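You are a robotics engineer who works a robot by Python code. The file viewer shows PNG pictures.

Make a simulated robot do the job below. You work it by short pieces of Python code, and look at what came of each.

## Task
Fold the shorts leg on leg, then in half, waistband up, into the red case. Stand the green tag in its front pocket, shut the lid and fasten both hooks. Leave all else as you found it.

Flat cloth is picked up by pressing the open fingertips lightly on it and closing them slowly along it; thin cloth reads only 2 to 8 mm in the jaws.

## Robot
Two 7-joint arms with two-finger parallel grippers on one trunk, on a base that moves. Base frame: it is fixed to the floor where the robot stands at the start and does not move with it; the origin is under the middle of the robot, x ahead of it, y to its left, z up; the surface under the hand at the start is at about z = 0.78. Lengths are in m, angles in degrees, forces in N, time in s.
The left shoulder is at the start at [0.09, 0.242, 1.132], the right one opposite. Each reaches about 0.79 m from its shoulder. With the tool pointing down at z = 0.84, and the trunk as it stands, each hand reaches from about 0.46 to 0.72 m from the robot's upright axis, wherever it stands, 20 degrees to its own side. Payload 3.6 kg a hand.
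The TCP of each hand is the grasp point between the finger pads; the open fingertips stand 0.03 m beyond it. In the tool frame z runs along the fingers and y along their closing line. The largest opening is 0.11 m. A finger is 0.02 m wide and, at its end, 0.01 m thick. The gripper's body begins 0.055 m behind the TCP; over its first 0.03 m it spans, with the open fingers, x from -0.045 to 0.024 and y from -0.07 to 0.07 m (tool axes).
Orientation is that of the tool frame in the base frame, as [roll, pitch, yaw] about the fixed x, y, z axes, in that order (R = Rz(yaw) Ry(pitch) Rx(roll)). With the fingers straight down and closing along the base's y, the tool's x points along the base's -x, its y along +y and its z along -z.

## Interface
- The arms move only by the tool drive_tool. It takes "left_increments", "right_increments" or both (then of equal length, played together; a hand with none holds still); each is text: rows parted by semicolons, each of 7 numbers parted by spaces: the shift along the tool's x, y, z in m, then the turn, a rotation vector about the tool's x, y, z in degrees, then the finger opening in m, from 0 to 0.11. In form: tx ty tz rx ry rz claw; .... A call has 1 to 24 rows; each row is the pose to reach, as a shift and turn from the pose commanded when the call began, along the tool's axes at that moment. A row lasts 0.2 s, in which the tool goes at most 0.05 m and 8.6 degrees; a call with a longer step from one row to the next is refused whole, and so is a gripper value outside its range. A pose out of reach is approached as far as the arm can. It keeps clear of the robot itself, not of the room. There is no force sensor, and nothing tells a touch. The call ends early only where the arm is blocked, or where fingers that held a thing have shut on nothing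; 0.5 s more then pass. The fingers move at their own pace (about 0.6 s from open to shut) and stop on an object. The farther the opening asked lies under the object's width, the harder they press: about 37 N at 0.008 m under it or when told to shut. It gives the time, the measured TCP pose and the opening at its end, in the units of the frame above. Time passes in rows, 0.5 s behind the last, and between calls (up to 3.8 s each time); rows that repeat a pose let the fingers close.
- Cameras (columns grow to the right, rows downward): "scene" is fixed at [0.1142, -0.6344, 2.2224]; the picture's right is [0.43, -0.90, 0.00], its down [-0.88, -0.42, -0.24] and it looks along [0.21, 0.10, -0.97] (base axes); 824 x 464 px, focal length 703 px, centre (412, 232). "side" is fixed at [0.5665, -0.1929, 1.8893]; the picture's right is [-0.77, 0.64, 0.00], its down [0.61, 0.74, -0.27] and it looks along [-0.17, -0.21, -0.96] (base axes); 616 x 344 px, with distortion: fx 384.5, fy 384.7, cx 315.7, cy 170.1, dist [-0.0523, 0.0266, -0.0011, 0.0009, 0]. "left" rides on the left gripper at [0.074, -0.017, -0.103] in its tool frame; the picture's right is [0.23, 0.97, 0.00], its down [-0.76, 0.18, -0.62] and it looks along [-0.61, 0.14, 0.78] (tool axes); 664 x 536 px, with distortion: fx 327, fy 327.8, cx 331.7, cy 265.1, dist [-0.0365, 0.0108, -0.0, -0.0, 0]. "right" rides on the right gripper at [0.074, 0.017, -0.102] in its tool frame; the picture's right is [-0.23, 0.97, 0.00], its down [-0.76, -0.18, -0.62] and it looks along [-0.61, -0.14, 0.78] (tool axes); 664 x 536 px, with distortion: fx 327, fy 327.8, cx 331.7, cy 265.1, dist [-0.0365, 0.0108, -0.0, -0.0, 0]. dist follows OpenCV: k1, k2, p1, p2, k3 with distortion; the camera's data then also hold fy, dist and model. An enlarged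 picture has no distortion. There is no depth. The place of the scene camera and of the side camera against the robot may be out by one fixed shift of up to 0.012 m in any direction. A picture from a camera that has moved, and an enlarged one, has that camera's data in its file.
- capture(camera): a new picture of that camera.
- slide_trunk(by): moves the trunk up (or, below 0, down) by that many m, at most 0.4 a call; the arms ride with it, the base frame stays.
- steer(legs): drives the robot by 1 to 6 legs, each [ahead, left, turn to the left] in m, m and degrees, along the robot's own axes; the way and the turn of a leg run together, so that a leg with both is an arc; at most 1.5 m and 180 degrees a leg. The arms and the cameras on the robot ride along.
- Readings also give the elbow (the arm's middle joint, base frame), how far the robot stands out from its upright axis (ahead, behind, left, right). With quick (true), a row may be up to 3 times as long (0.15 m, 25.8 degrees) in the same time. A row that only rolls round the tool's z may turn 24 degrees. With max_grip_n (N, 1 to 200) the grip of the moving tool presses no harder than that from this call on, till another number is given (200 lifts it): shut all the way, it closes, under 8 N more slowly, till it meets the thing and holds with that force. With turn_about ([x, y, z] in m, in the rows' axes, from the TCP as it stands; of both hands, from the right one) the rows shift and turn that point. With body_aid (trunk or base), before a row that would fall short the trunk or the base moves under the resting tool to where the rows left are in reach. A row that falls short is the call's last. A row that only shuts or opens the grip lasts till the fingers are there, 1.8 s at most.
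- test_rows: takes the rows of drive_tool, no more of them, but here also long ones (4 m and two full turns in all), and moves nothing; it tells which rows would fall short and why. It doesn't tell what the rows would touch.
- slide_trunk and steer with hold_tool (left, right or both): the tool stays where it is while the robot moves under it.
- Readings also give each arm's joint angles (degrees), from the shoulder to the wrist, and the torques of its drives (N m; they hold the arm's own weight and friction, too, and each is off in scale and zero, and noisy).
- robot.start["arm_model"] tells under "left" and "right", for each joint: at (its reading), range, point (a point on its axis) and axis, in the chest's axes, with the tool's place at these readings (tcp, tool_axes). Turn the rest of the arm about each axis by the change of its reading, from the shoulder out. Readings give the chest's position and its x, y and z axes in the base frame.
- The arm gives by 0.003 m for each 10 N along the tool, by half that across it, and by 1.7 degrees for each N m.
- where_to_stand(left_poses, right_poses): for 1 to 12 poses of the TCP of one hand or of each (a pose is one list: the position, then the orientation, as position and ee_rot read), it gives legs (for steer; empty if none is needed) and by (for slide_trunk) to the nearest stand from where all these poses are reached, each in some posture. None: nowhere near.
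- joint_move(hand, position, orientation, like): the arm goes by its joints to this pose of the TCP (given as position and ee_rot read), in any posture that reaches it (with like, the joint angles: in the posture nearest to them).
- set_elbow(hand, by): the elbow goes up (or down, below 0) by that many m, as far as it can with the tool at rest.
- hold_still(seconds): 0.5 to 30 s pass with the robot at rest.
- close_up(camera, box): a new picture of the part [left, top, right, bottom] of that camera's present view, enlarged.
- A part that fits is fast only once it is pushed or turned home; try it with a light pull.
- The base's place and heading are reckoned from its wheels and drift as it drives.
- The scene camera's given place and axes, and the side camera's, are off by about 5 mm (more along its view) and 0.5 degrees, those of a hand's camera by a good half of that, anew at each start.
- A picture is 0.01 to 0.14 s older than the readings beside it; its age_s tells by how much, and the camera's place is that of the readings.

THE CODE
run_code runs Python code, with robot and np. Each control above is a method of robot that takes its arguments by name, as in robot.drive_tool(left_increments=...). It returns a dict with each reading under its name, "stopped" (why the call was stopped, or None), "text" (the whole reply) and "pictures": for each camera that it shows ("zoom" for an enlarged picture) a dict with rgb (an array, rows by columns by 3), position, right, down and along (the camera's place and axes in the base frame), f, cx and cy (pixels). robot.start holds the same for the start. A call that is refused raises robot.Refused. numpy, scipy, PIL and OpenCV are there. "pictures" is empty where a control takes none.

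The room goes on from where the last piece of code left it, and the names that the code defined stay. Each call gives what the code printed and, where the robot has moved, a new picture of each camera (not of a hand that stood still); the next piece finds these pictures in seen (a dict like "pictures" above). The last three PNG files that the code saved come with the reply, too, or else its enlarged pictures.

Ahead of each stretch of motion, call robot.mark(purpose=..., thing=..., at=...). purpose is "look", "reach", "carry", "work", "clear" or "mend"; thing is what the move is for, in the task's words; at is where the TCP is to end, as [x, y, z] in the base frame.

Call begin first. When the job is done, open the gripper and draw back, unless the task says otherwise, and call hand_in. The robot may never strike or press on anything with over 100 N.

Request:
begin()

```text
The code runs in /workdir/runs/start0.
time: 0.0
left_position: [0.4088, -0.0545, 1.0557]
left_ee_rot: [-179.8, 0.3, -180.0]
left_grip_width: 0.11
left_joint angles: [122.7, 4.1, -91.7, 95.3, -102.9, 106.4, -123.2]
left_joint torques: [13.05, 1.13, 7.26, -0.91, 0.1, 0.04, -0.2]
left_elbow: [0.3829, 0.2348, 1.246]
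right_position: [0.2959, -0.3752, 1.0351]
right_ee_rot: [180.0, -0.2, 179.4]
right_grip_width: 0.11
right_joint angles: [33.8, 127.4, -18.3, 139.8, -84.2, 82.9, -172.3]
right_joint torques: [3.27, 6.94, 5.95, -2.93, 0.08, 0.06, -0.03]
right_elbow: [0.047, -0.4951, 1.311]
trunk travel left (down, up): [-0.249, 0.514]
robot x, y, heading: [-0.0003, -0.0003, -0.1]
stands out: [0.47, 0.27, 0.3, 0.57]
chest position: [0.0715, -0.0001, 1.1361]
chest axes: [[0.9803, 0.0, -0.1974], [0.0, 1.0, 0.0002], [0.1974, -0.0002, 0.9803]]
at 0 s; pictures: scene, right, left, side
```

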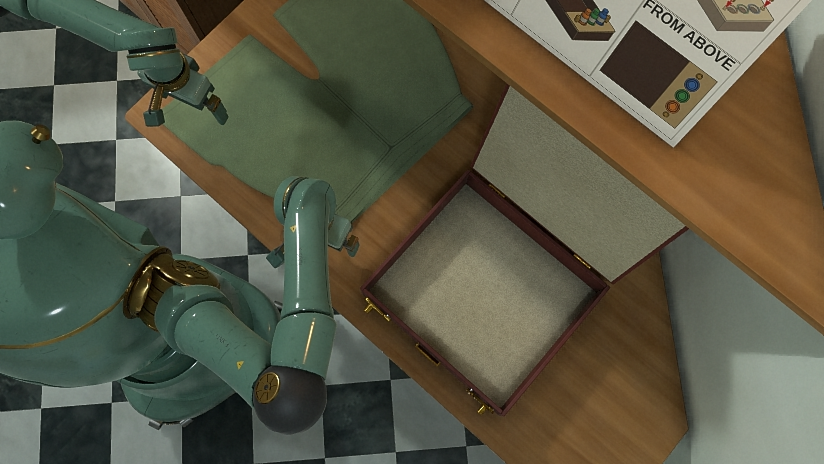

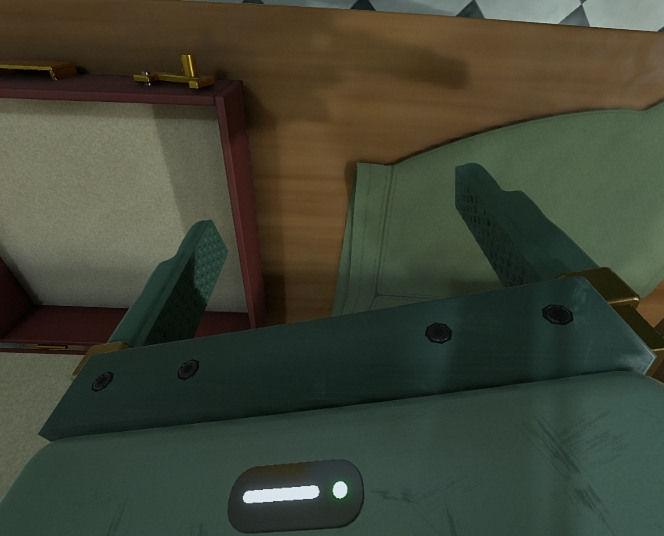

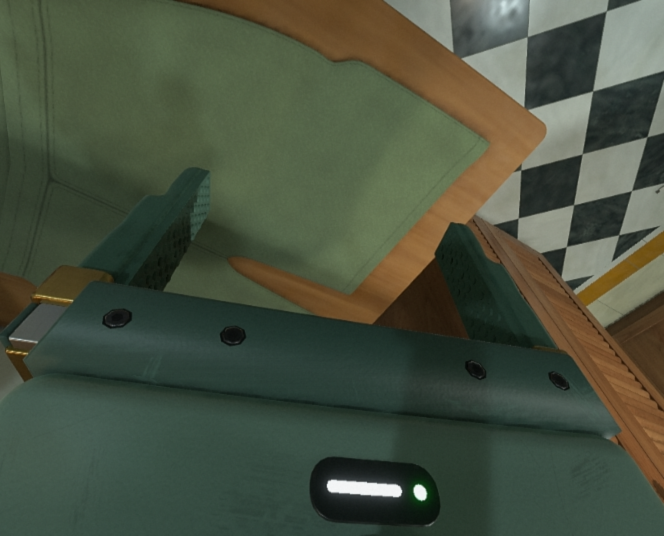

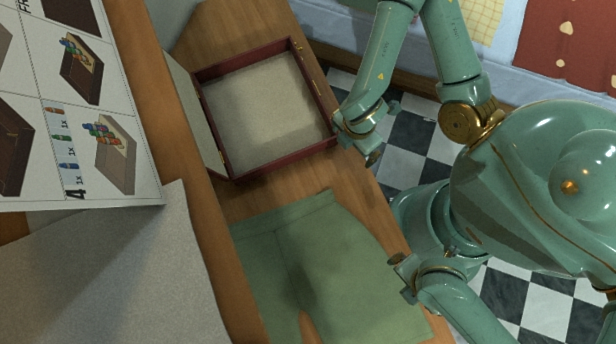

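```python
from PIL import Image
import json
print(robot.start.keys())
for k,v in robot.start['pictures'].items():
    print(k,{a:b for a,b in v.items() if a!='rgb'})
print(robot.start['arm_model'])
def up(rgb,name,s=2):
    im=Image.fromarray(rgb); im=im.resize((im.width*s,im.height*s),Image.LANCZOS); im.save(name)
r=robot.close_up(camera='scene',box=[330,230,630,464]); Image.fromarray(r['pictures']['zoom']['rgb']).save('a.png')
print({a:b for a,b in r['pictures']['zoom'].items() if a!='rgb'}, r['pictures']['zoom']['rgb'].shape)
r=robot.close_up(camera='scene',box=[110,0,520,260]); Image.fromarray(r['pictures']['zoom']['rgb']).save('b.png')
r=robot.close_up(camera='side',box=[150,0,420,200]); Image.fromarray(r['pictures']['zoom']['rgb']).save('c.png')
```

```text
dict_keys(['stopped', 'text', 'time', 'left_position', 'left_ee_rot', 'left_grip_width', 'left_joint angles', 'left_joint torques', 'left_elbow', 'right_position', 'right_ee_rot', 'right_grip_width', 'right_joint angles', 'right_joint torques', 'right_elbow', 'trunk travel left (down, up)', 'robot x, y, heading', 'stands out', 'chest position', 'chest axes', 'pictures', 'arm_model'])
scene {'position': array([ 0.1142, -0.6344,  2.2224]), 'right': array([ 0.4285, -0.9035,  0.    ]), 'down': array([-0.8777, -0.4163, -0.2373]), 'along': array([ 0.2144,  0.1017, -0.9714]), 'f': 702.7, 'cx': 412.0, 'cy': 232.0, 'age_s': 0.035}
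right {'position': array([ 0.2228, -0.3572,  1.1376]), 'right': array([2.359e-01, 9.718e-01, 5.000e-04]), 'down': array([ 0.7621, -0.1853,  0.6203]), 'along': array([ 0.6029, -0.1459, -0.7843]), 'f': 327.0, 'cx': 331.7, 'cy': 265.1, 'fy': 327.8, 'dist': array([-0.0365,  0.0108, -0.    , -0.    ,  0.    ]), 'model': 'radial', 'age_s': 0.026}
left {'position': array([ 0.3342, -0.0715,  1.157 ]), 'right': array([-0.2287,  0.9735, -0.004 ]), 'down': array([0.7583, 0.1807, 0.6264]), 'along': array([ 0.6105,  0.1403, -0.7794]), 'f': 327.0, 'cx': 331.7, 'cy': 265.1, 'fy': 327.8, 'dist': array([-0.0365,  0.0108, -0.    , -0.    ,  0.    ]), 'model': 'radial', 'age_s': 0.035}
side {'position': array([ 0.5665, -0.1929,  1.8893]), 'right': array([-0.771 ,  0.6369,  0.    ]), 'down': array([ 0.6134,  0.7426, -0.2688]), 'along': array([-0.1712, -0.2073, -0.9632]), 'f': 384.5, 'cx': 315.7, 'cy': 170.1, 'fy': 384.7, 'dist': array([-0.0523,  0.0266, -0.0011,  0.0009,  0.    ]), 'model': 'radial', 'age_s': 0.05}
{'left': {'at': [122.72, 4.09, -91.65, 95.29, -102.9, 106.41, -123.2], 'range': [[-66.0, 170.0], [-23.0, 147.0], [-147.0, 147.0], [2.0, 144.0], [-164.0, 164.0], [-164.0, 164.0], [-172.0, 172.0]], 'point': [[0.0194, 0.1739, 0.0001], [0.0194, 0.2419, 0.0001], [0.098, 0.2486, 0.0506], [0.2834, 0.2351, 0.1689], [0.3077, 0.1424, 0.1813], [0.3073, -0.0533, 0.1744], [0.3185, -0.0535, 0.1206]], 'axis': [[0.0, -1.0, 0.0002], [-0.5409, 0.0002, 0.8411], [-0.8389, -0.0713, -0.5395], [0.539, 0.0286, -0.8418], [0.0022, 0.9994, 0.0353], [0.6079, 0.4767, 0.635], [-0.2032, 0.0041, 0.9791]], 'slides': [False, False, False, False, False, False, False], 'tcp': [0.3459, -0.0541, -0.0116], 'tool_axes': [[-0.9791, -0.0007, -0.2032], [0.0002, 1.0, -0.0042], [0.2032, -0.0041, -0.9791]]}, 'right': {'at':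 [33.77, 127.4, -18.34, 139.78, -84.22, 82.92, -172.34], 'range': [[-66.0, 170.0], [-23.0, 147.0], [-147.0, 147.0], [2.0, 144.0], [-164.0, 164.0], [-164.0, 164.0], [-172.0, 172.0]], 'point': [[0.0194, -0.1735, 0.0002], [0.0194, -0.2415, 0.0002], [-0.0122, -0.3158, 0.0475], [-0.059, -0.4949, 0.1671], [0.0343, -0.4696, 0.1673], [0.2022, -0.3749, 0.1323], [0.2129, -0.3749, 0.0783]], 'axis': [[0.0, -1.0, 0.0002], [-0.831, -0.0001, -0.5562], [-0.3379, -0.7943, 0.5049], [-0.158, 0.5767, 0.8015], [0.8571, 0.4831, -0.1787], [-0.0075, 0.8595, -0.511], [0.195, 0.0005, -0.9808]], 'slides': [False, False, False, False, False, False, False], 'tcp': [0.2392, -0.3749, -0.0541], 'tool_axes': [[-0.9808, 0.0099, -0.1949], [0.0096, 1.0, 0.0024], [0.195, 0.0005, -0.9808]]}}
{'position': array([ 0.1142, -0.6344,  2.2224]), 'right': array([ 0.4285, -0.9035,  0.    ]), 'down': array([-0.8777, -0.4163, -0.2373]), 'along': array([ 0.2144,  0.1017, -0.9714]), 'f': 1393.4, 'cx': 277.2, 'cy': 4.0, 'age_s': 0.035} (464, 824, 3)
at 0 s; pictures: a.png, b.png, c.png
```

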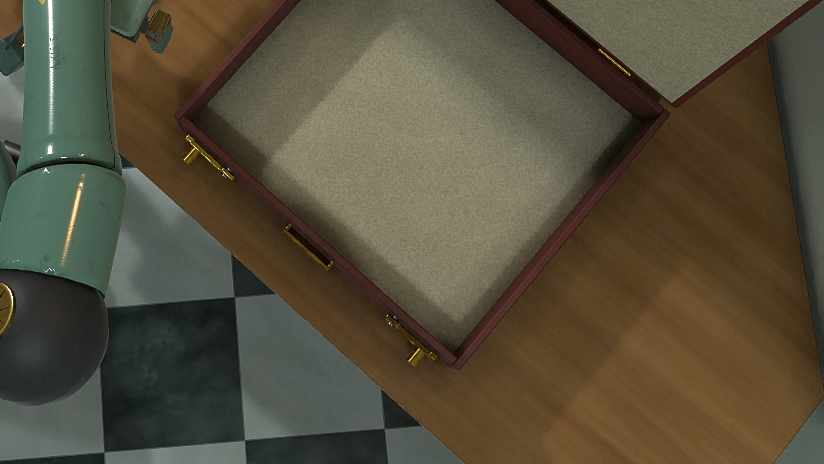

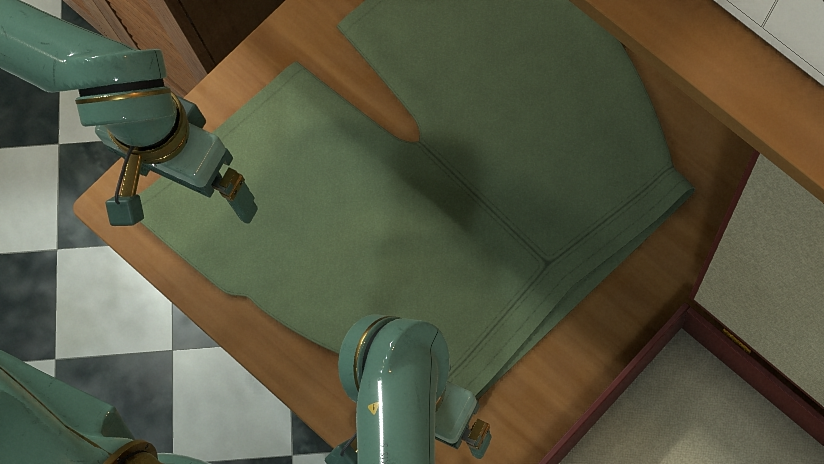

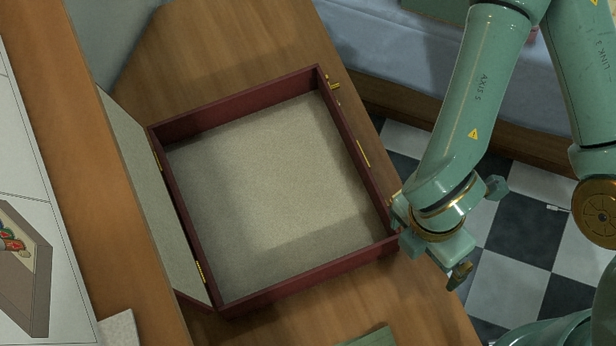

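```python
import cv2
from scipy.spatial.transform import Rotation as Rot
def cam_ray(c,u,v):
    if 'dist' in c and c.get('dist') is not None:
        K=np.array([[c['f'],0,c['cx']],[0,c.get('fy',c['f']),c['cy']],[0,0,1]])
        p=cv2.undistortPoints(np.array([[[u,v]]],float),K,np.array(c['dist'],float))[0,0]
    else:
        p=[(u-c['cx'])/c['f'],(v-c['cy'])/c.get('fy',c['f'])]
    d=p[0]*np.array(c['right'])+p[1]*np.array(c['down'])+np.array(c['along'])
    return np.array(c['position']),d/np.linalg.norm(d)
def on_z(c,u,v,z):
    o,d=cam_ray(c,u,v); return o+d*(z-o[2])/d[2]
def proj(c,P):
    P=np.atleast_2d(P)-np.array(c['position'])
    x=P@c['right'];y=P@c['down'];z=P@c['along']
    a=x/z;b=y/z
    if 'dist' in c and c.get('dist') is not None:
        k1,k2,p1,p2,k3=c['dist'];r2=a*a+b*b;s=1+k1*r2+k2*r2**2+k3*r2**3
        a,b=a*s+2*p1*a*b+p2*(r2+2*a*a),b*s+p1*(r2+2*b*b)+2*p2*a*b
    return np.stack([c['f']*a+c['cx'],c.get('fy',c['f'])*b+c['cy']],-1)
def tri(obs):
    A=np.zeros((3,3));b=np.zeros(3);rs=[]
    for c,u,v in obs:
        o,d=cam_ray(c,u,v);M=np.eye(3)-np.outer(d,d);A+=M;b+=M@o;rs.append((o,M))
    P=np.linalg.solve(A,b)
    return P,[float(np.linalg.norm(M@(P-o))) for o,M in rs]
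def topdown(c,z,xr,yr,res=0.001,name=None,grid=0.05):
    # picture: up = +x, left = +y
    xs=np.arange(xr[1],xr[0],-res);ys=np.arange(yr[1],yr[0],-res)
    X,Y=np.meshgrid(xs,ys,indexing='ij')
    uv=proj(c,np.stack([X.ravel(),Y.ravel(),np.full(X.size,z)],-1)).reshape(X.shape+(2,)).astype(np.float32)
    im=cv2.remap(c['rgb'],uv[...,0],uv[...,1],cv2.INTER_CUBIC)
    im=np.ascontiguousarray(im)
    if grid:
        ov=im.copy()
        for x in np.arange(np.ceil(xr[0]/grid)*grid,xr[1],grid):
            r=int(round((xr[1]-x)/res));cv2.line(ov,(0,r),(im.shape[1],r),(255,255,0),1);cv2.putText(im,'%.2f'%x,(2,r-2),0,0.4,(255,255,255),1)
        for y in np.arange(np.ceil(yr[0]/grid)*grid,yr[1],grid):
            q=int(round((yr[1]-y)/res));cv2.line(ov,(q,0),(q,im.shape[0]),(255,255,0),1);cv2.putText(im,'%.2f'%y,(q+2,12),0,0.35,(255,255,255),1)
        im=cv2.addWeighted(im,0.8,ov,0.2,0)
    if name: Image.fromarray(im).save(name)
    return im
S0=robot.start['pictures']
topdown(S0['scene'],0.78,(0.1,1.1),(-1.2,0.3),0.00125,'a.png')
topdown(S0['side'],0.78,(0.1,1.1),(-1.2,0.3),0.00125,'b.png')
up(S0['side']['rgb'],'c.png',2)
```

```text
at 0 s; pictures: a.png, b.png, c.png
```

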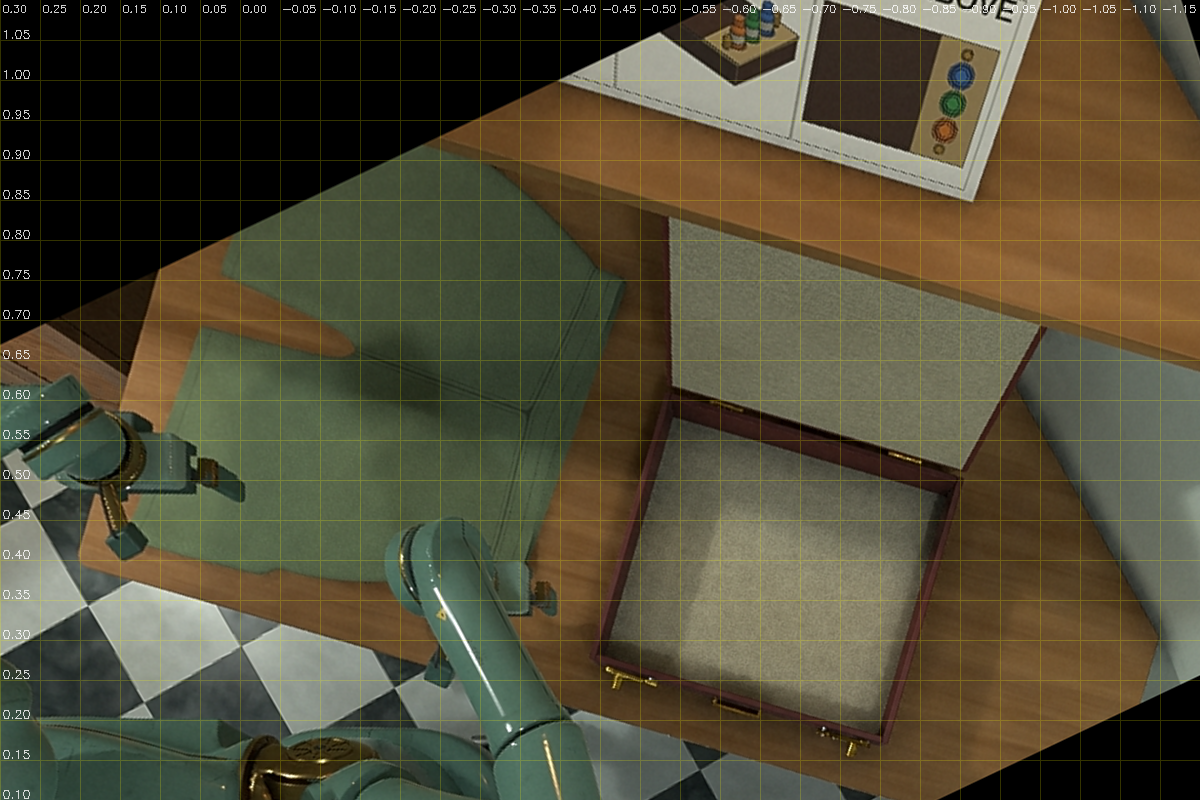

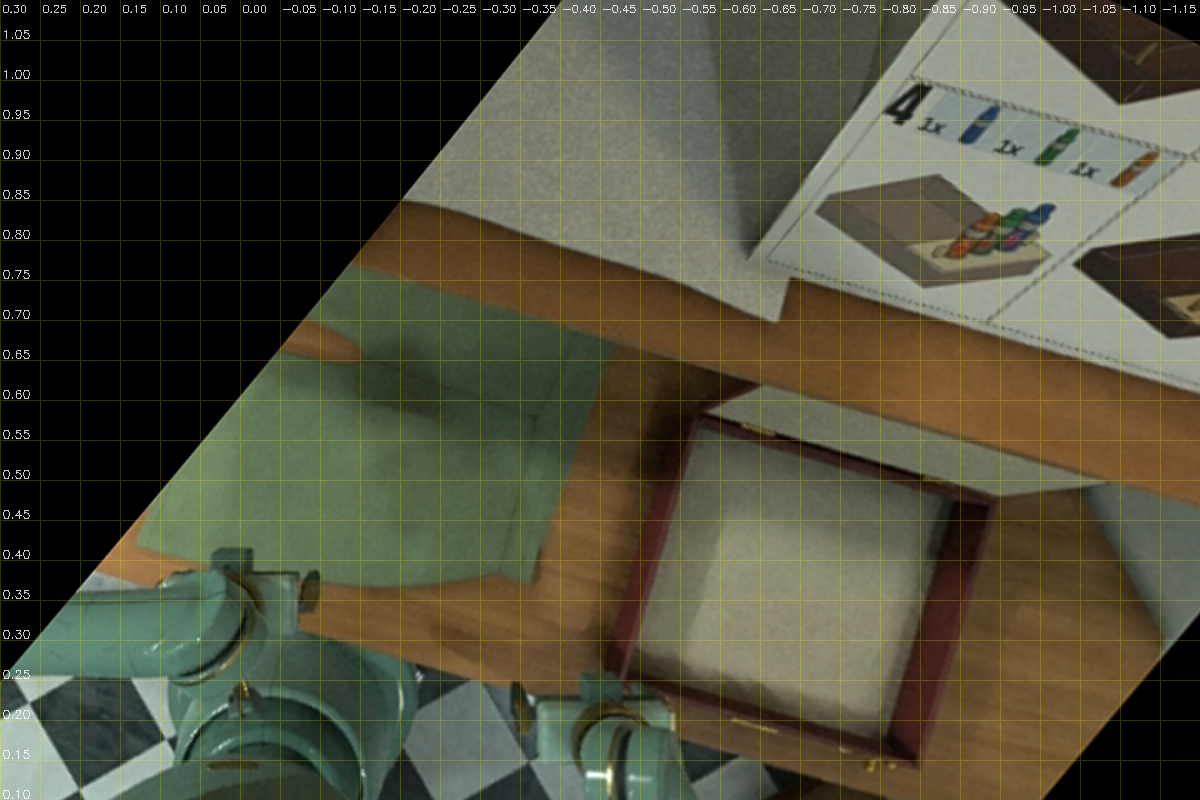

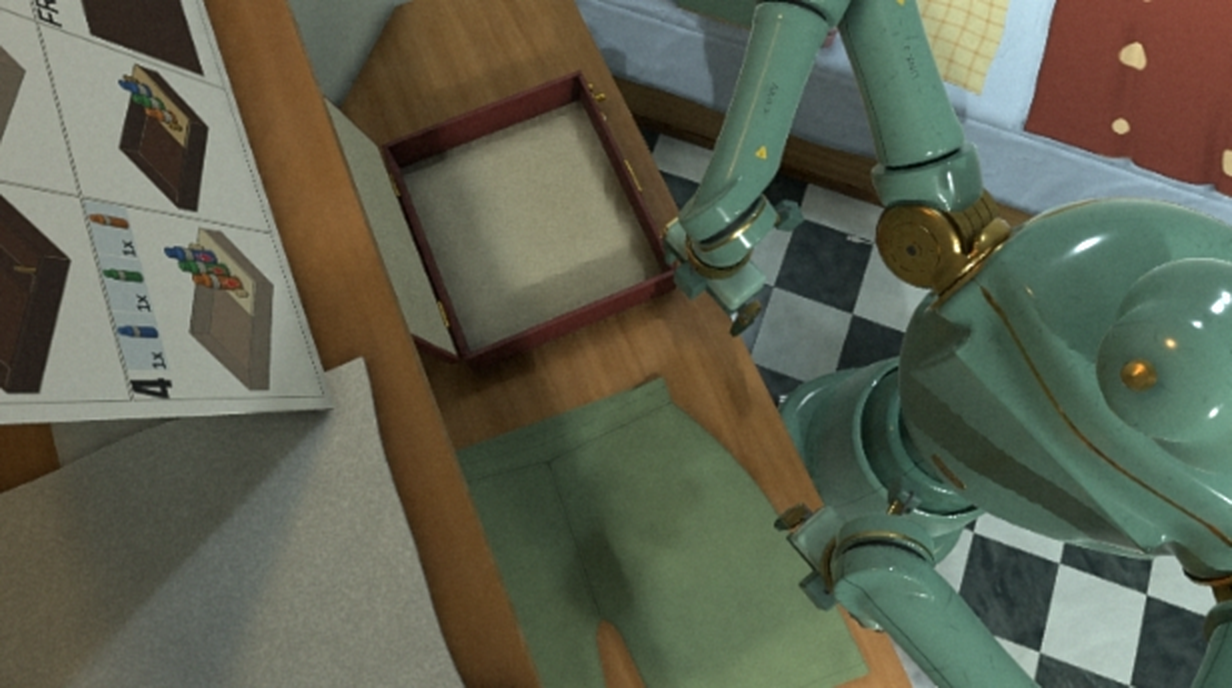

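```python
def zoom(cam,box,name=None):
    r=robot.close_up(camera=cam,box=box); z=r['pictures']['zoom']
    if name: Image.fromarray(z['rgb']).save(name)
    return z
z1=zoom('side',[290,0,616,180],'a.png')
z2=zoom('scene',[0,0,260,146],'b.png')
z3=zoom('scene',[480,0,824,200],'c.png')
```

```text
at 0 s; pictures: a.png, b.png, c.png
```

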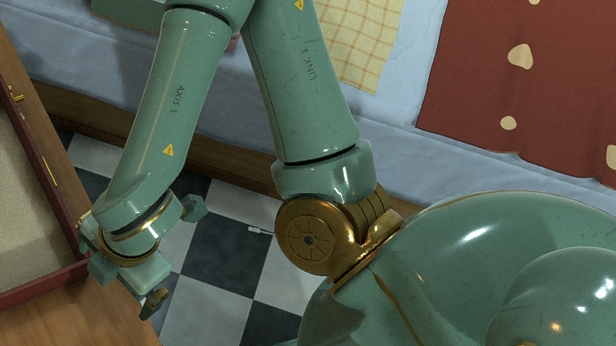

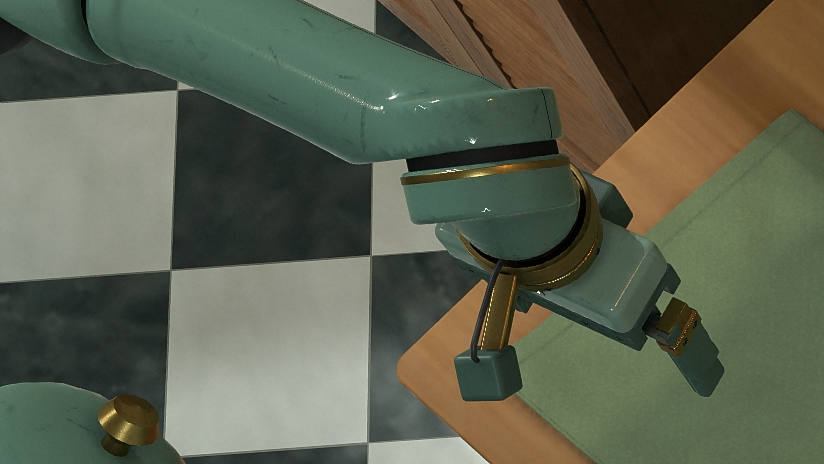

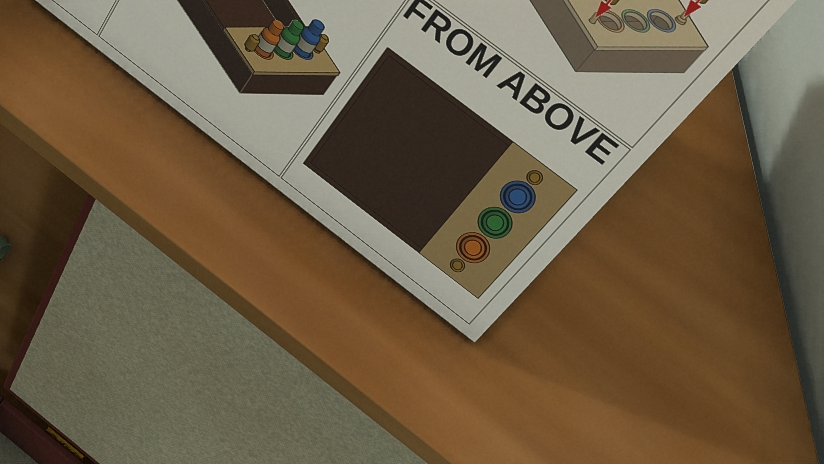

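```python
z4=zoom('right',[0,0,280,200],'a.png')
z5=zoom('left',[330,100,664,500],'b.png')
z6=zoom('scene',[350,280,520,430],'c.png')
```

```text
at 0 s; pictures: a.png, b.png, c.png
```

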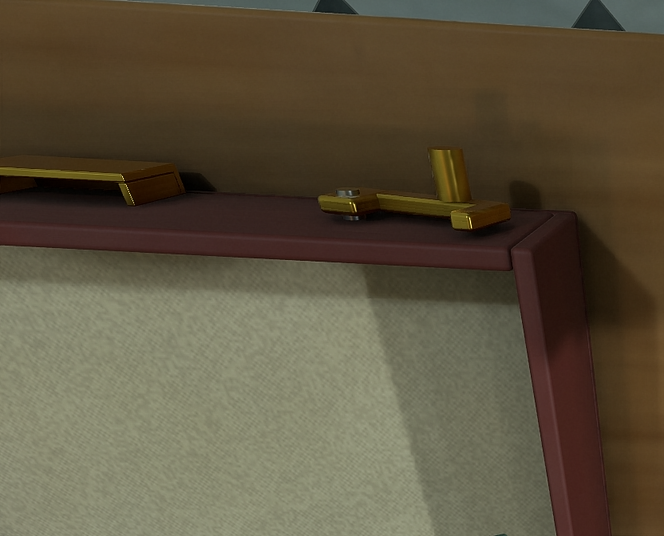

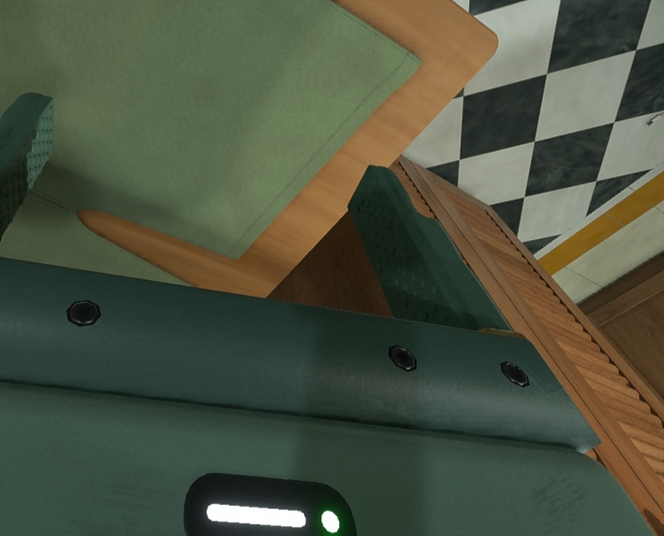

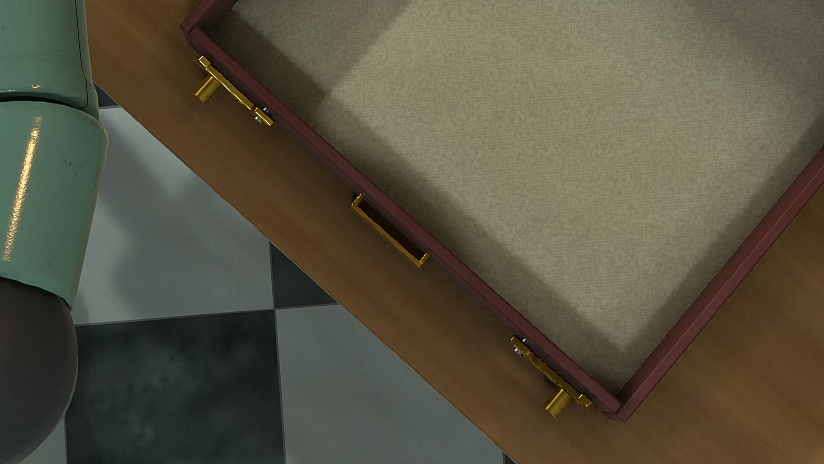

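```python
up(S0['scene']['rgb'],'a.png',2)
za=zoom('scene',[420,60,720,310],'b.png')
zb=zoom('side',[140,30,350,200],'c.png')
```

```text
at 0 s; pictures: a.png, b.png, c.png
```

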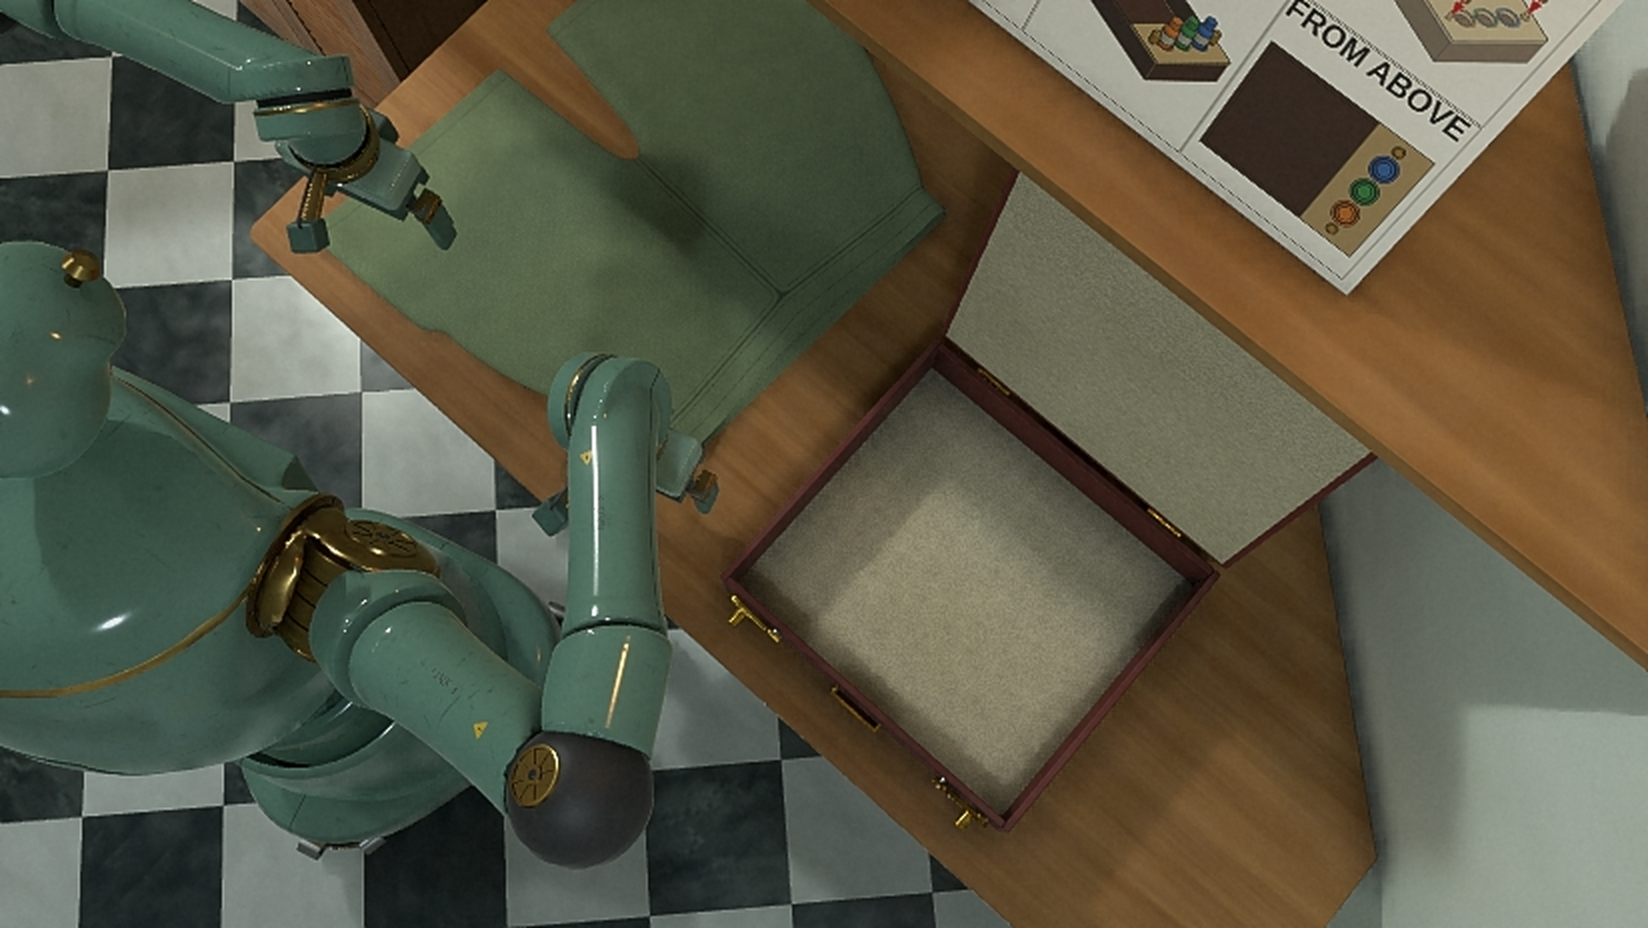

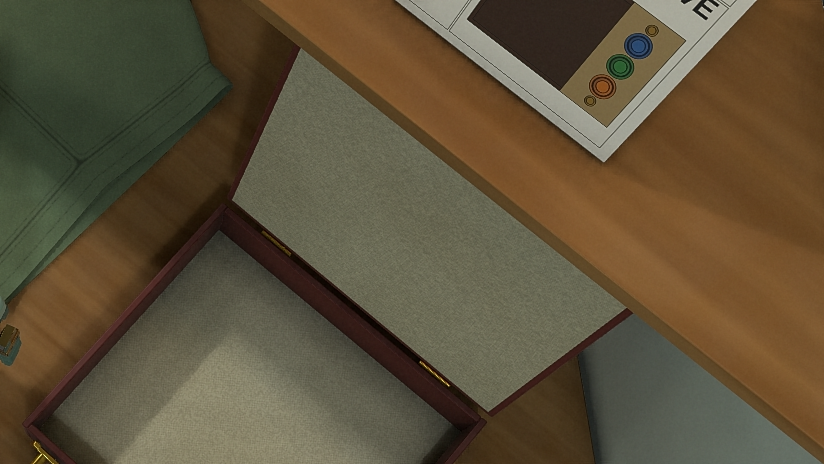

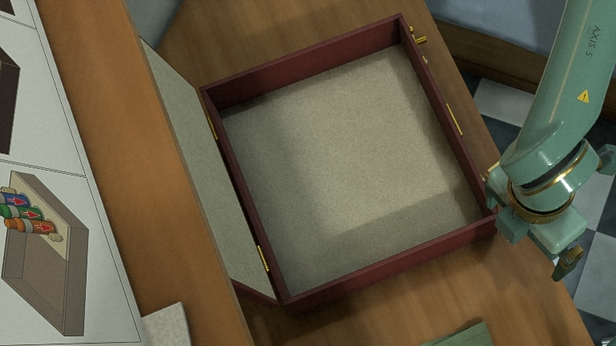

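```python
np.set_printoptions(precision=4,suppress=True)
sc=S0['scene'];sd=S0['side'];rc=S0['right'];lc=S0['left']
def plane(c,p,q):
    o,d1=cam_ray(c,*p);_,d2=cam_ray(c,*q);n=np.cross(d1,d2);n/=np.linalg.norm(n);return n,n@o
def line2(a,b):
    d=np.cross(a[0],b[0]);d/=np.linalg.norm(d)
    P=np.linalg.solve(np.array([a[0],b[0],[0,1,0]]),[a[1],b[1],-0.5]);return P,d
# shelf top front edge
print('shelf',line2(plane(za,(262,0),(824,449)),plane(zb,(124,0),(253,346))))
print('shelf bottom',line2(plane(za,(242,0),(824,464)),plane(zb,(124,0),(253,346))))
# case rim corners
print('back right',tri([(za,487,421),(zb,200,88)]))
print('back left',tri([(za,227,204),(zb,283,305)]))
print('front left',tri([(za,23,426),(zb,499,215),(z4,521,240)][:1]+[(z4,521,240)]))
print('front left',tri([(z6,181,27),(z4,530,238)]))
print('front right',tri([(z6,624,421),(zb,402,13)]))
print('crotch',tri([(sc,319,79),(lc,229,260),(sd,302,311)]))
print('waist seam',tri([(sc,390.5,147.5),(lc,50,179),(sd,275.5,231)]))
print('waist near corner',tri([(rc,357,162),(sd,331,189)]))
print('hem near corner',tri([(lc,489,141),(sd,433,337)]))
print('table corner',tri([(lc,546,128),(sc,125.5,117)]))
```

```text
shelf (array([ 0.5643, -0.5   ,  1.3809]), array([-0.2709, -0.9622, -0.0275]))
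shelf bottom (array([ 0.5698, -0.5   ,  1.3487]), array([-0.2722, -0.962 , -0.0194]))
back right (array([ 0.4802, -0.8893,  0.8614]), [0.0010304444910505413, 0.0010304444910503702])
back left (array([ 0.5823, -0.5424,  0.8601]), [0.0015990164214660135, 0.0015990164214659398])
front left (array([ 0.2582, -0.4512,  0.8678]), [0.0077898729672339195, 0.007789872967233904])
front left (array([ 0.2594, -0.4497,  0.8632]), [0.008414583367672842, 0.00841458336767283])
front right (array([ 0.1671, -0.7991,  0.8592]), [0.0002685388912614369, 0.0002685388912611695])
crotch (array([ 0.654 , -0.149 ,  0.7864]), [0.004565061509557134, 0.004212779111862433, 0.002093443660982851])
waist seam (array([ 0.5735, -0.3642,  0.7952]), [0.0050253974015155856, 0.0059492841681745, 0.0014963236845575408])
waist near corner (array([ 0.3684, -0.3613,  0.7623]), [0.0005049188980828338, 0.000504918898082865])
hem near corner (array([0.4182, 0.142 , 0.7522]), [0.0027863337401122994, 0.0027863337401122703])
table corner (array([0.3889, 0.1874, 0.7867]), [0.00897528375319722, 0.008975283753197128])
at 0 s; pictures: none, as the robot has not moved
```

```python
z1=zoom('side',[320,0,440,66],'a.png')
z2=zoom('side',[0,170,300,344],'b.png')
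z3=zoom('right',[0,250,664,536],'c.png')
```

```text
at 0 s; pictures: a.png, b.png, c.png
```

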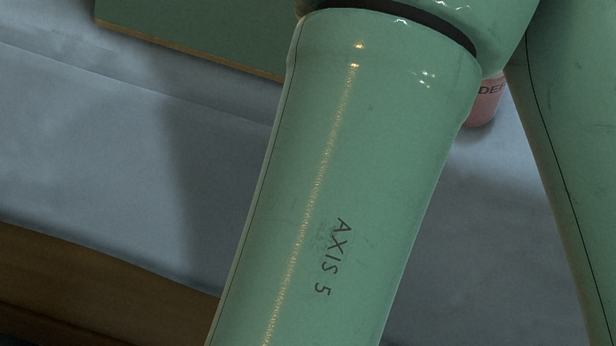

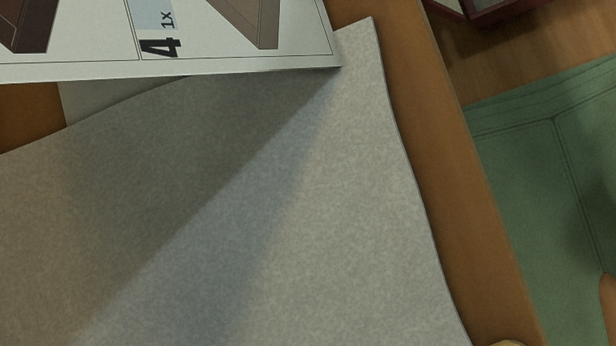

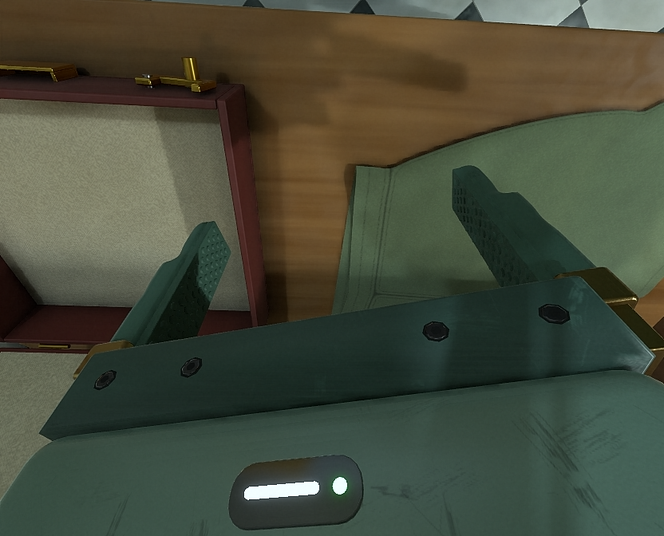

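```python
zs=zoom('scene',[120,0,490,230])
ZT=0.783
# table front edge in scene
A=on_z(sc,135,128.5,0.78);B=on_z(sc,506,463,0.78);print(A,B,np.degrees(np.arctan2(*(A-B)[:2])))
A2=on_z(sd,287,0,0.78);B2=on_z(sd,455,343,0.78);print(A2,B2,np.degrees(np.arctan2(*(B2-A2)[:2])))
TH=np.radians(-16.0)
U=np.array([np.cos(TH),np.sin(TH),0]);V=np.array([-np.sin(TH),np.cos(TH),0]);Z=np.array([0,0,1.])
def W(u,v,z): return u*U+v*V+z*Z
def T(P): P=np.array(P);return np.stack([P@U,P@V,P@Z],-1)
def tdown(c,z,ur,vr,res=0.001,name=None,grid=0.05):
    c2=dict(c)
    for k in('position','right','down','along'): c2[k]=T(c[k])
    return topdown(c2,z,ur,vr,res,name,grid)
tdown(zs,ZT,(0.3,1.05),(-0.4,0.35),0.00075,'a.png')
def tool_R(yaw=0,tilt=0,side=0):
    # yaw about z in table frame; tilt: fingers lean to +u (before yaw)
    R0=np.array([[-1,0,0],[0,1,0],[0,0,-1.]])
    return Rot.from_euler('z',TH+np.radians(yaw)).as_matrix()@Rot.from_euler('y',-tilt,degrees=True).as_matrix()@Rot.from_euler('x',side,degrees=True).as_matrix()@R0
def eul(R): return Rot.from_matrix(R).as_euler('xyz',degrees=True)
def pose(P,R): return [float(a) for a in list(P)+list(eul(R))]
print(tool_R(0,30)[:,2])
for tilt in (0,20,35,50):
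    r=robot.where_to_stand(left_poses=[pose(W(0.96,0.17,0.81),tool_R(0,tilt))],right_poses=[pose(W(0.83,-0.24,0.81),tool_R(0,tilt))])
    print(tilt,r['text'])
```

```text
[0.3834 0.1653 0.78  ] [ 0.0911 -0.8488  0.78  ] 16.07812982028481
[ 0.0582 -0.9643  0.78  ] [0.3883 0.1809 0.78  ] 16.082869029274324
[ 0.4806 -0.1378 -0.866 ]
0 legs: None
by: None
20 legs: None
by: None
35 legs: [[0.225, -0.075, 0.0], [0.0, 0.0, -15.0]]
by: 0.0
50 legs: [[0.225, -0.075, 0.0], [0.0, 0.0, -15.0]]
by: 0.0
at 0 s; pictures: scene, side, a.png
```

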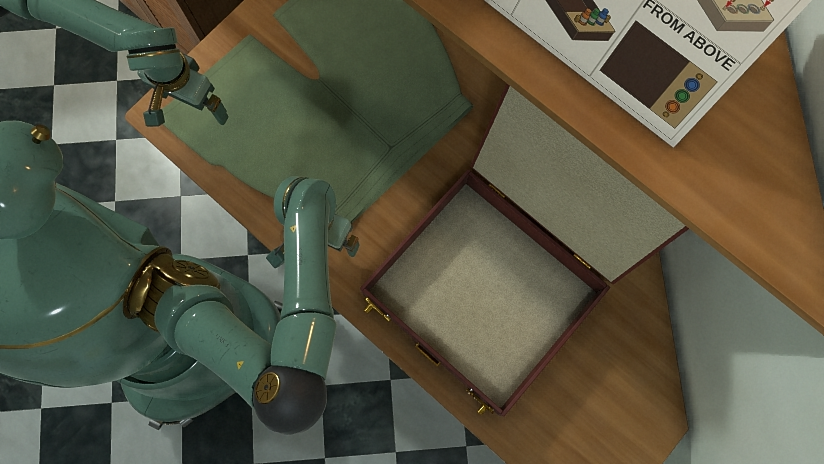

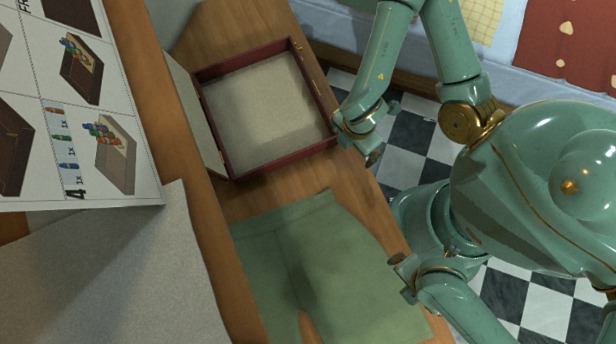

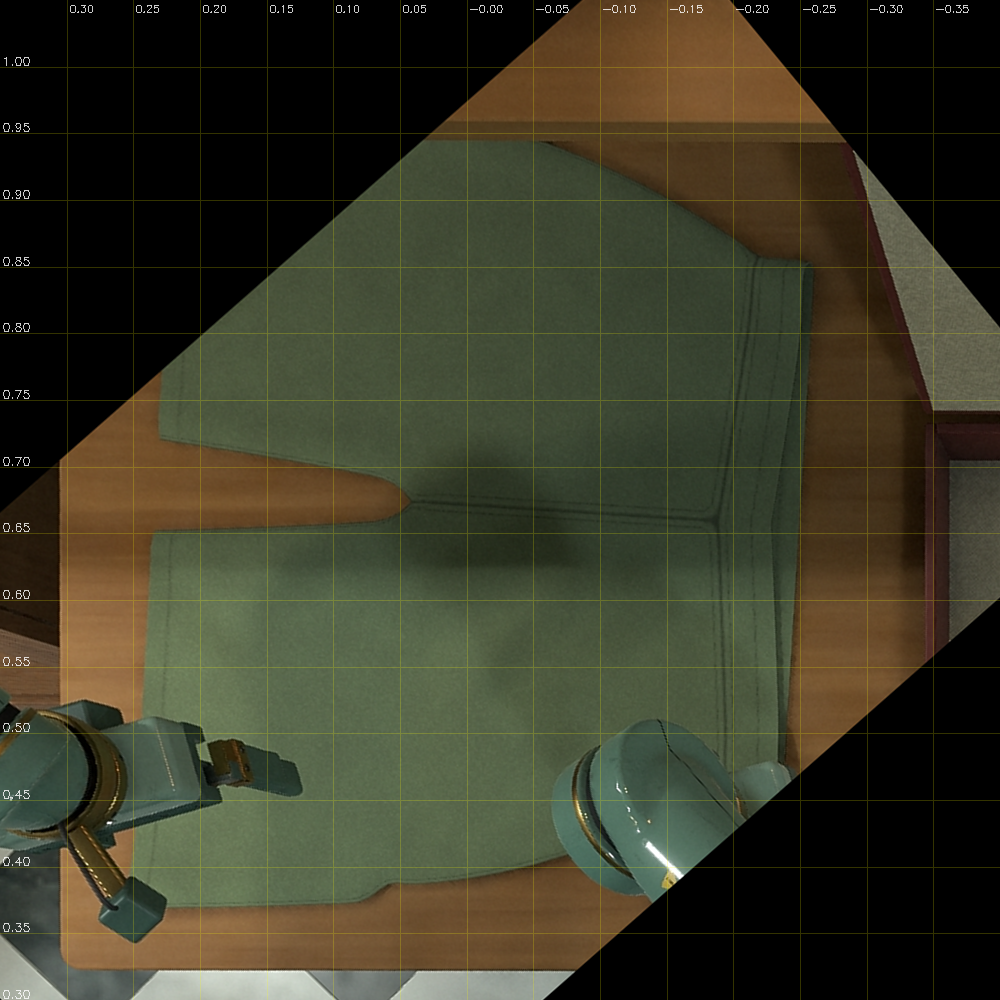

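```python
from scipy.optimize import least_squares
AM=robot.start['arm_model']
def fk(hand,q,chest=None,full=False):
    m=AM[hand];R=np.eye(3);t=np.zeros(3);pts=[]
    for i in range(7):
        p=np.array(m['point'][i]);a=np.array(m['axis'][i]);a=a/np.linalg.norm(a)
        pts.append(R@p+t)
        Ri=Rot.from_rotvec(a*np.radians(q[i]-m['at'][i])).as_matrix()
        t=t+R@(p-Ri@p);R=R@Ri
    P=R@np.array(m['tcp'])+t;Rt=R@np.array(m['tool_axes']).T
    cp,ca=chest if chest is not None else CH
    P=cp+ca@P;Rt=ca@Rt
    if full: return P,Rt,np.array([cp+ca@p for p in pts])
    return P,Rt
def chest_of(r): return np.array(r['chest position']),np.array(r['chest axes']).T
CH=chest_of(robot.start)
for h in('left','right'):
    P,R,pts=fk(h,robot.start[h+'_joint angles'],full=True);print(P,eul(R));print(pts)
for uu in (0.7,0.75,0.8,0.85,0.9):
  for tilt in (0,20,35,50,65):
    r=robot.where_to_stand(left_poses=[pose(W(uu,0.17,0.81),tool_R(0,tilt))])
    print(uu,tilt,r['text'].replace('\n',' '))
```

```text
[ 0.4084 -0.054   1.0561] [-179.8139    0.3202 -179.9494]
[[ 0.0905  0.1738  1.1324]
 [ 0.0905  0.2418  1.1324]
 [ 0.1776  0.2485  1.1664]
 [ 0.3827  0.235   1.2457]
 [ 0.409   0.1423  1.2529]
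 [ 0.4073 -0.0534  1.246 ]
 [ 0.4077 -0.0535  1.1911]]
[ 0.2954 -0.3748  1.036 ] [179.9524  -0.0859 179.4341]
[[ 0.0906 -0.1736  1.1324]
 [ 0.0906 -0.2416  1.1324]
 [ 0.0689 -0.3159  1.185 ]
 [ 0.0466 -0.495   1.3114]
 [ 0.1381 -0.4697  1.2933]
 [ 0.2957 -0.3749  1.226 ]
 [ 0.2956 -0.3748  1.1709]]
0.7 0 legs: [[0.075, -0.075, 0.0], [0.0, 0.0, -15.0]] by: -0.1
0.7 20 legs: [[0.15, -0.075, 0.0]] by: 0.0
0.7 35 legs: [[0.075, 0.0, 0.0]] by: -0.1
0.7 50 legs: [] by: -0.2
0.7 65 legs: [] by: -0.2
0.75 0 legs: [[0.225, -0.075, 0.0], [0.0, 0.0, -15.0]] by: 0.0
0.75 20 legs: [[0.075, -0.075, 0.0], [0.0, 0.0, -15.0]] by: -0.1
0.75 35 legs: [[0.0, 0.0, -15.0]] by: -0.2
0.75 50 legs: [[0.075, -0.075, 0.0]] by: -0.1
0.75 65 legs: [[0.075, 0.0, 0.0]] by: -0.1
0.8 0 legs: [[0.15, -0.15, 0.0], [0.0, 0.0, -30.0]] by: 0.0
0.8 20 legs: [[0.075, 0.0, 0.0], [0.0, 0.0, -30.0]] by: -0.1
0.8 35 legs: [[0.075, -0.075, 0.0], [0.0, 0.0, -15.0]] by: -0.1
0.8 50 legs: [[0.075, 0.0, 0.0], [0.0, 0.0, -15.0]] by: -0.1
0.8 65 legs: [[0.0, 0.0, -15.0]] by: -0.2
0.85 0 legs: [[0.15, -0.075, 0.0], [0.0, 0.0, -60.0]] by: 0.0
0.85 20 legs: [[0.225, -0.075, 0.0], [0.0, 0.0, -15.0]] by: 0.0
0.85 35 legs: [[0.225, -0.075, 0.0], [0.0, 0.0, -15.0]] by: 0.0
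0.85 50 legs: [[0.0, 0.0, -30.0]] by: -0.2
0.85 65 legs: [[0.075, -0.075, 0.0], [0.0, 0.0, -15.0]] by: -0.1
0.9 0 legs: [[0.15, -0.075, 0.0], [0.0, 0.0, -60.0]] by: 0.0
0.9 20 legs: [[0.15, 0.0, 0.0], [0.0, 0.0, -60.0]] by: 0.0
0.9 35 legs: [[0.15, -0.15, 0.0], [0.0, 0.0, -30.0]] by: 0.0
0.9 50 legs: [[0.225, -0.075, 0.0], [0.0, 0.0, -15.0]] by: 0.0
0.9 65 legs: [[0.225, -0.075, 0.0], [0.0, 0.0, -15.0]] by: 0.0
at 0 s; pictures: scene, side
```

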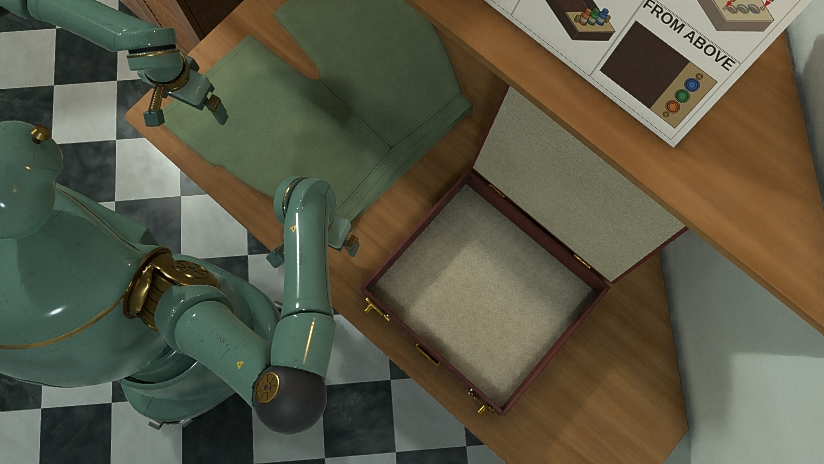

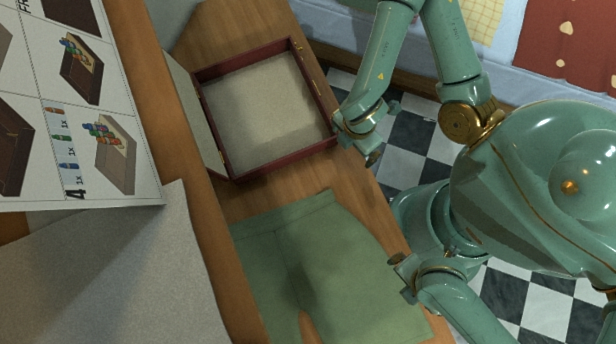

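```python
def draw(c,polys,name,col=(255,0,0)):
    im=c['rgb'].copy()
    for i,P in enumerate(polys):
        uv=proj(c,np.array(P));cc=[(255,0,0),(0,255,0),(0,128,255),(255,255,0),(255,0,255),(0,255,255)][i%6]
        if len(uv)==1: cv2.circle(im,tuple(int(a) for a in uv[0]),3,cc,1)
        else: cv2.polylines(im,[uv.round().astype(np.int32)],False,cc,1)
    Image.fromarray(im).resize((int(im.shape[1]*1.6),int(im.shape[0]*1.6)),Image.LANCZOS).save(name)
def circ(r,z,cx=0,cy=0): return [[cx+r*np.cos(a),cy+r*np.sin(a),z] for a in np.linspace(0,2*np.pi,60)]
zb1=zoom('scene',[0,110,400,450]);zb2=zoom('side',[360,90,616,320])
polys=[circ(0.27,0.0),circ(0.27,0.25),circ(0.15,0.78),[[0,0,0],[0,0,1.5]]]
draw(zb1,polys,'a.png');draw(zb2,polys,'b.png')
```

```text
at 0 s; pictures: a.png, b.png
```

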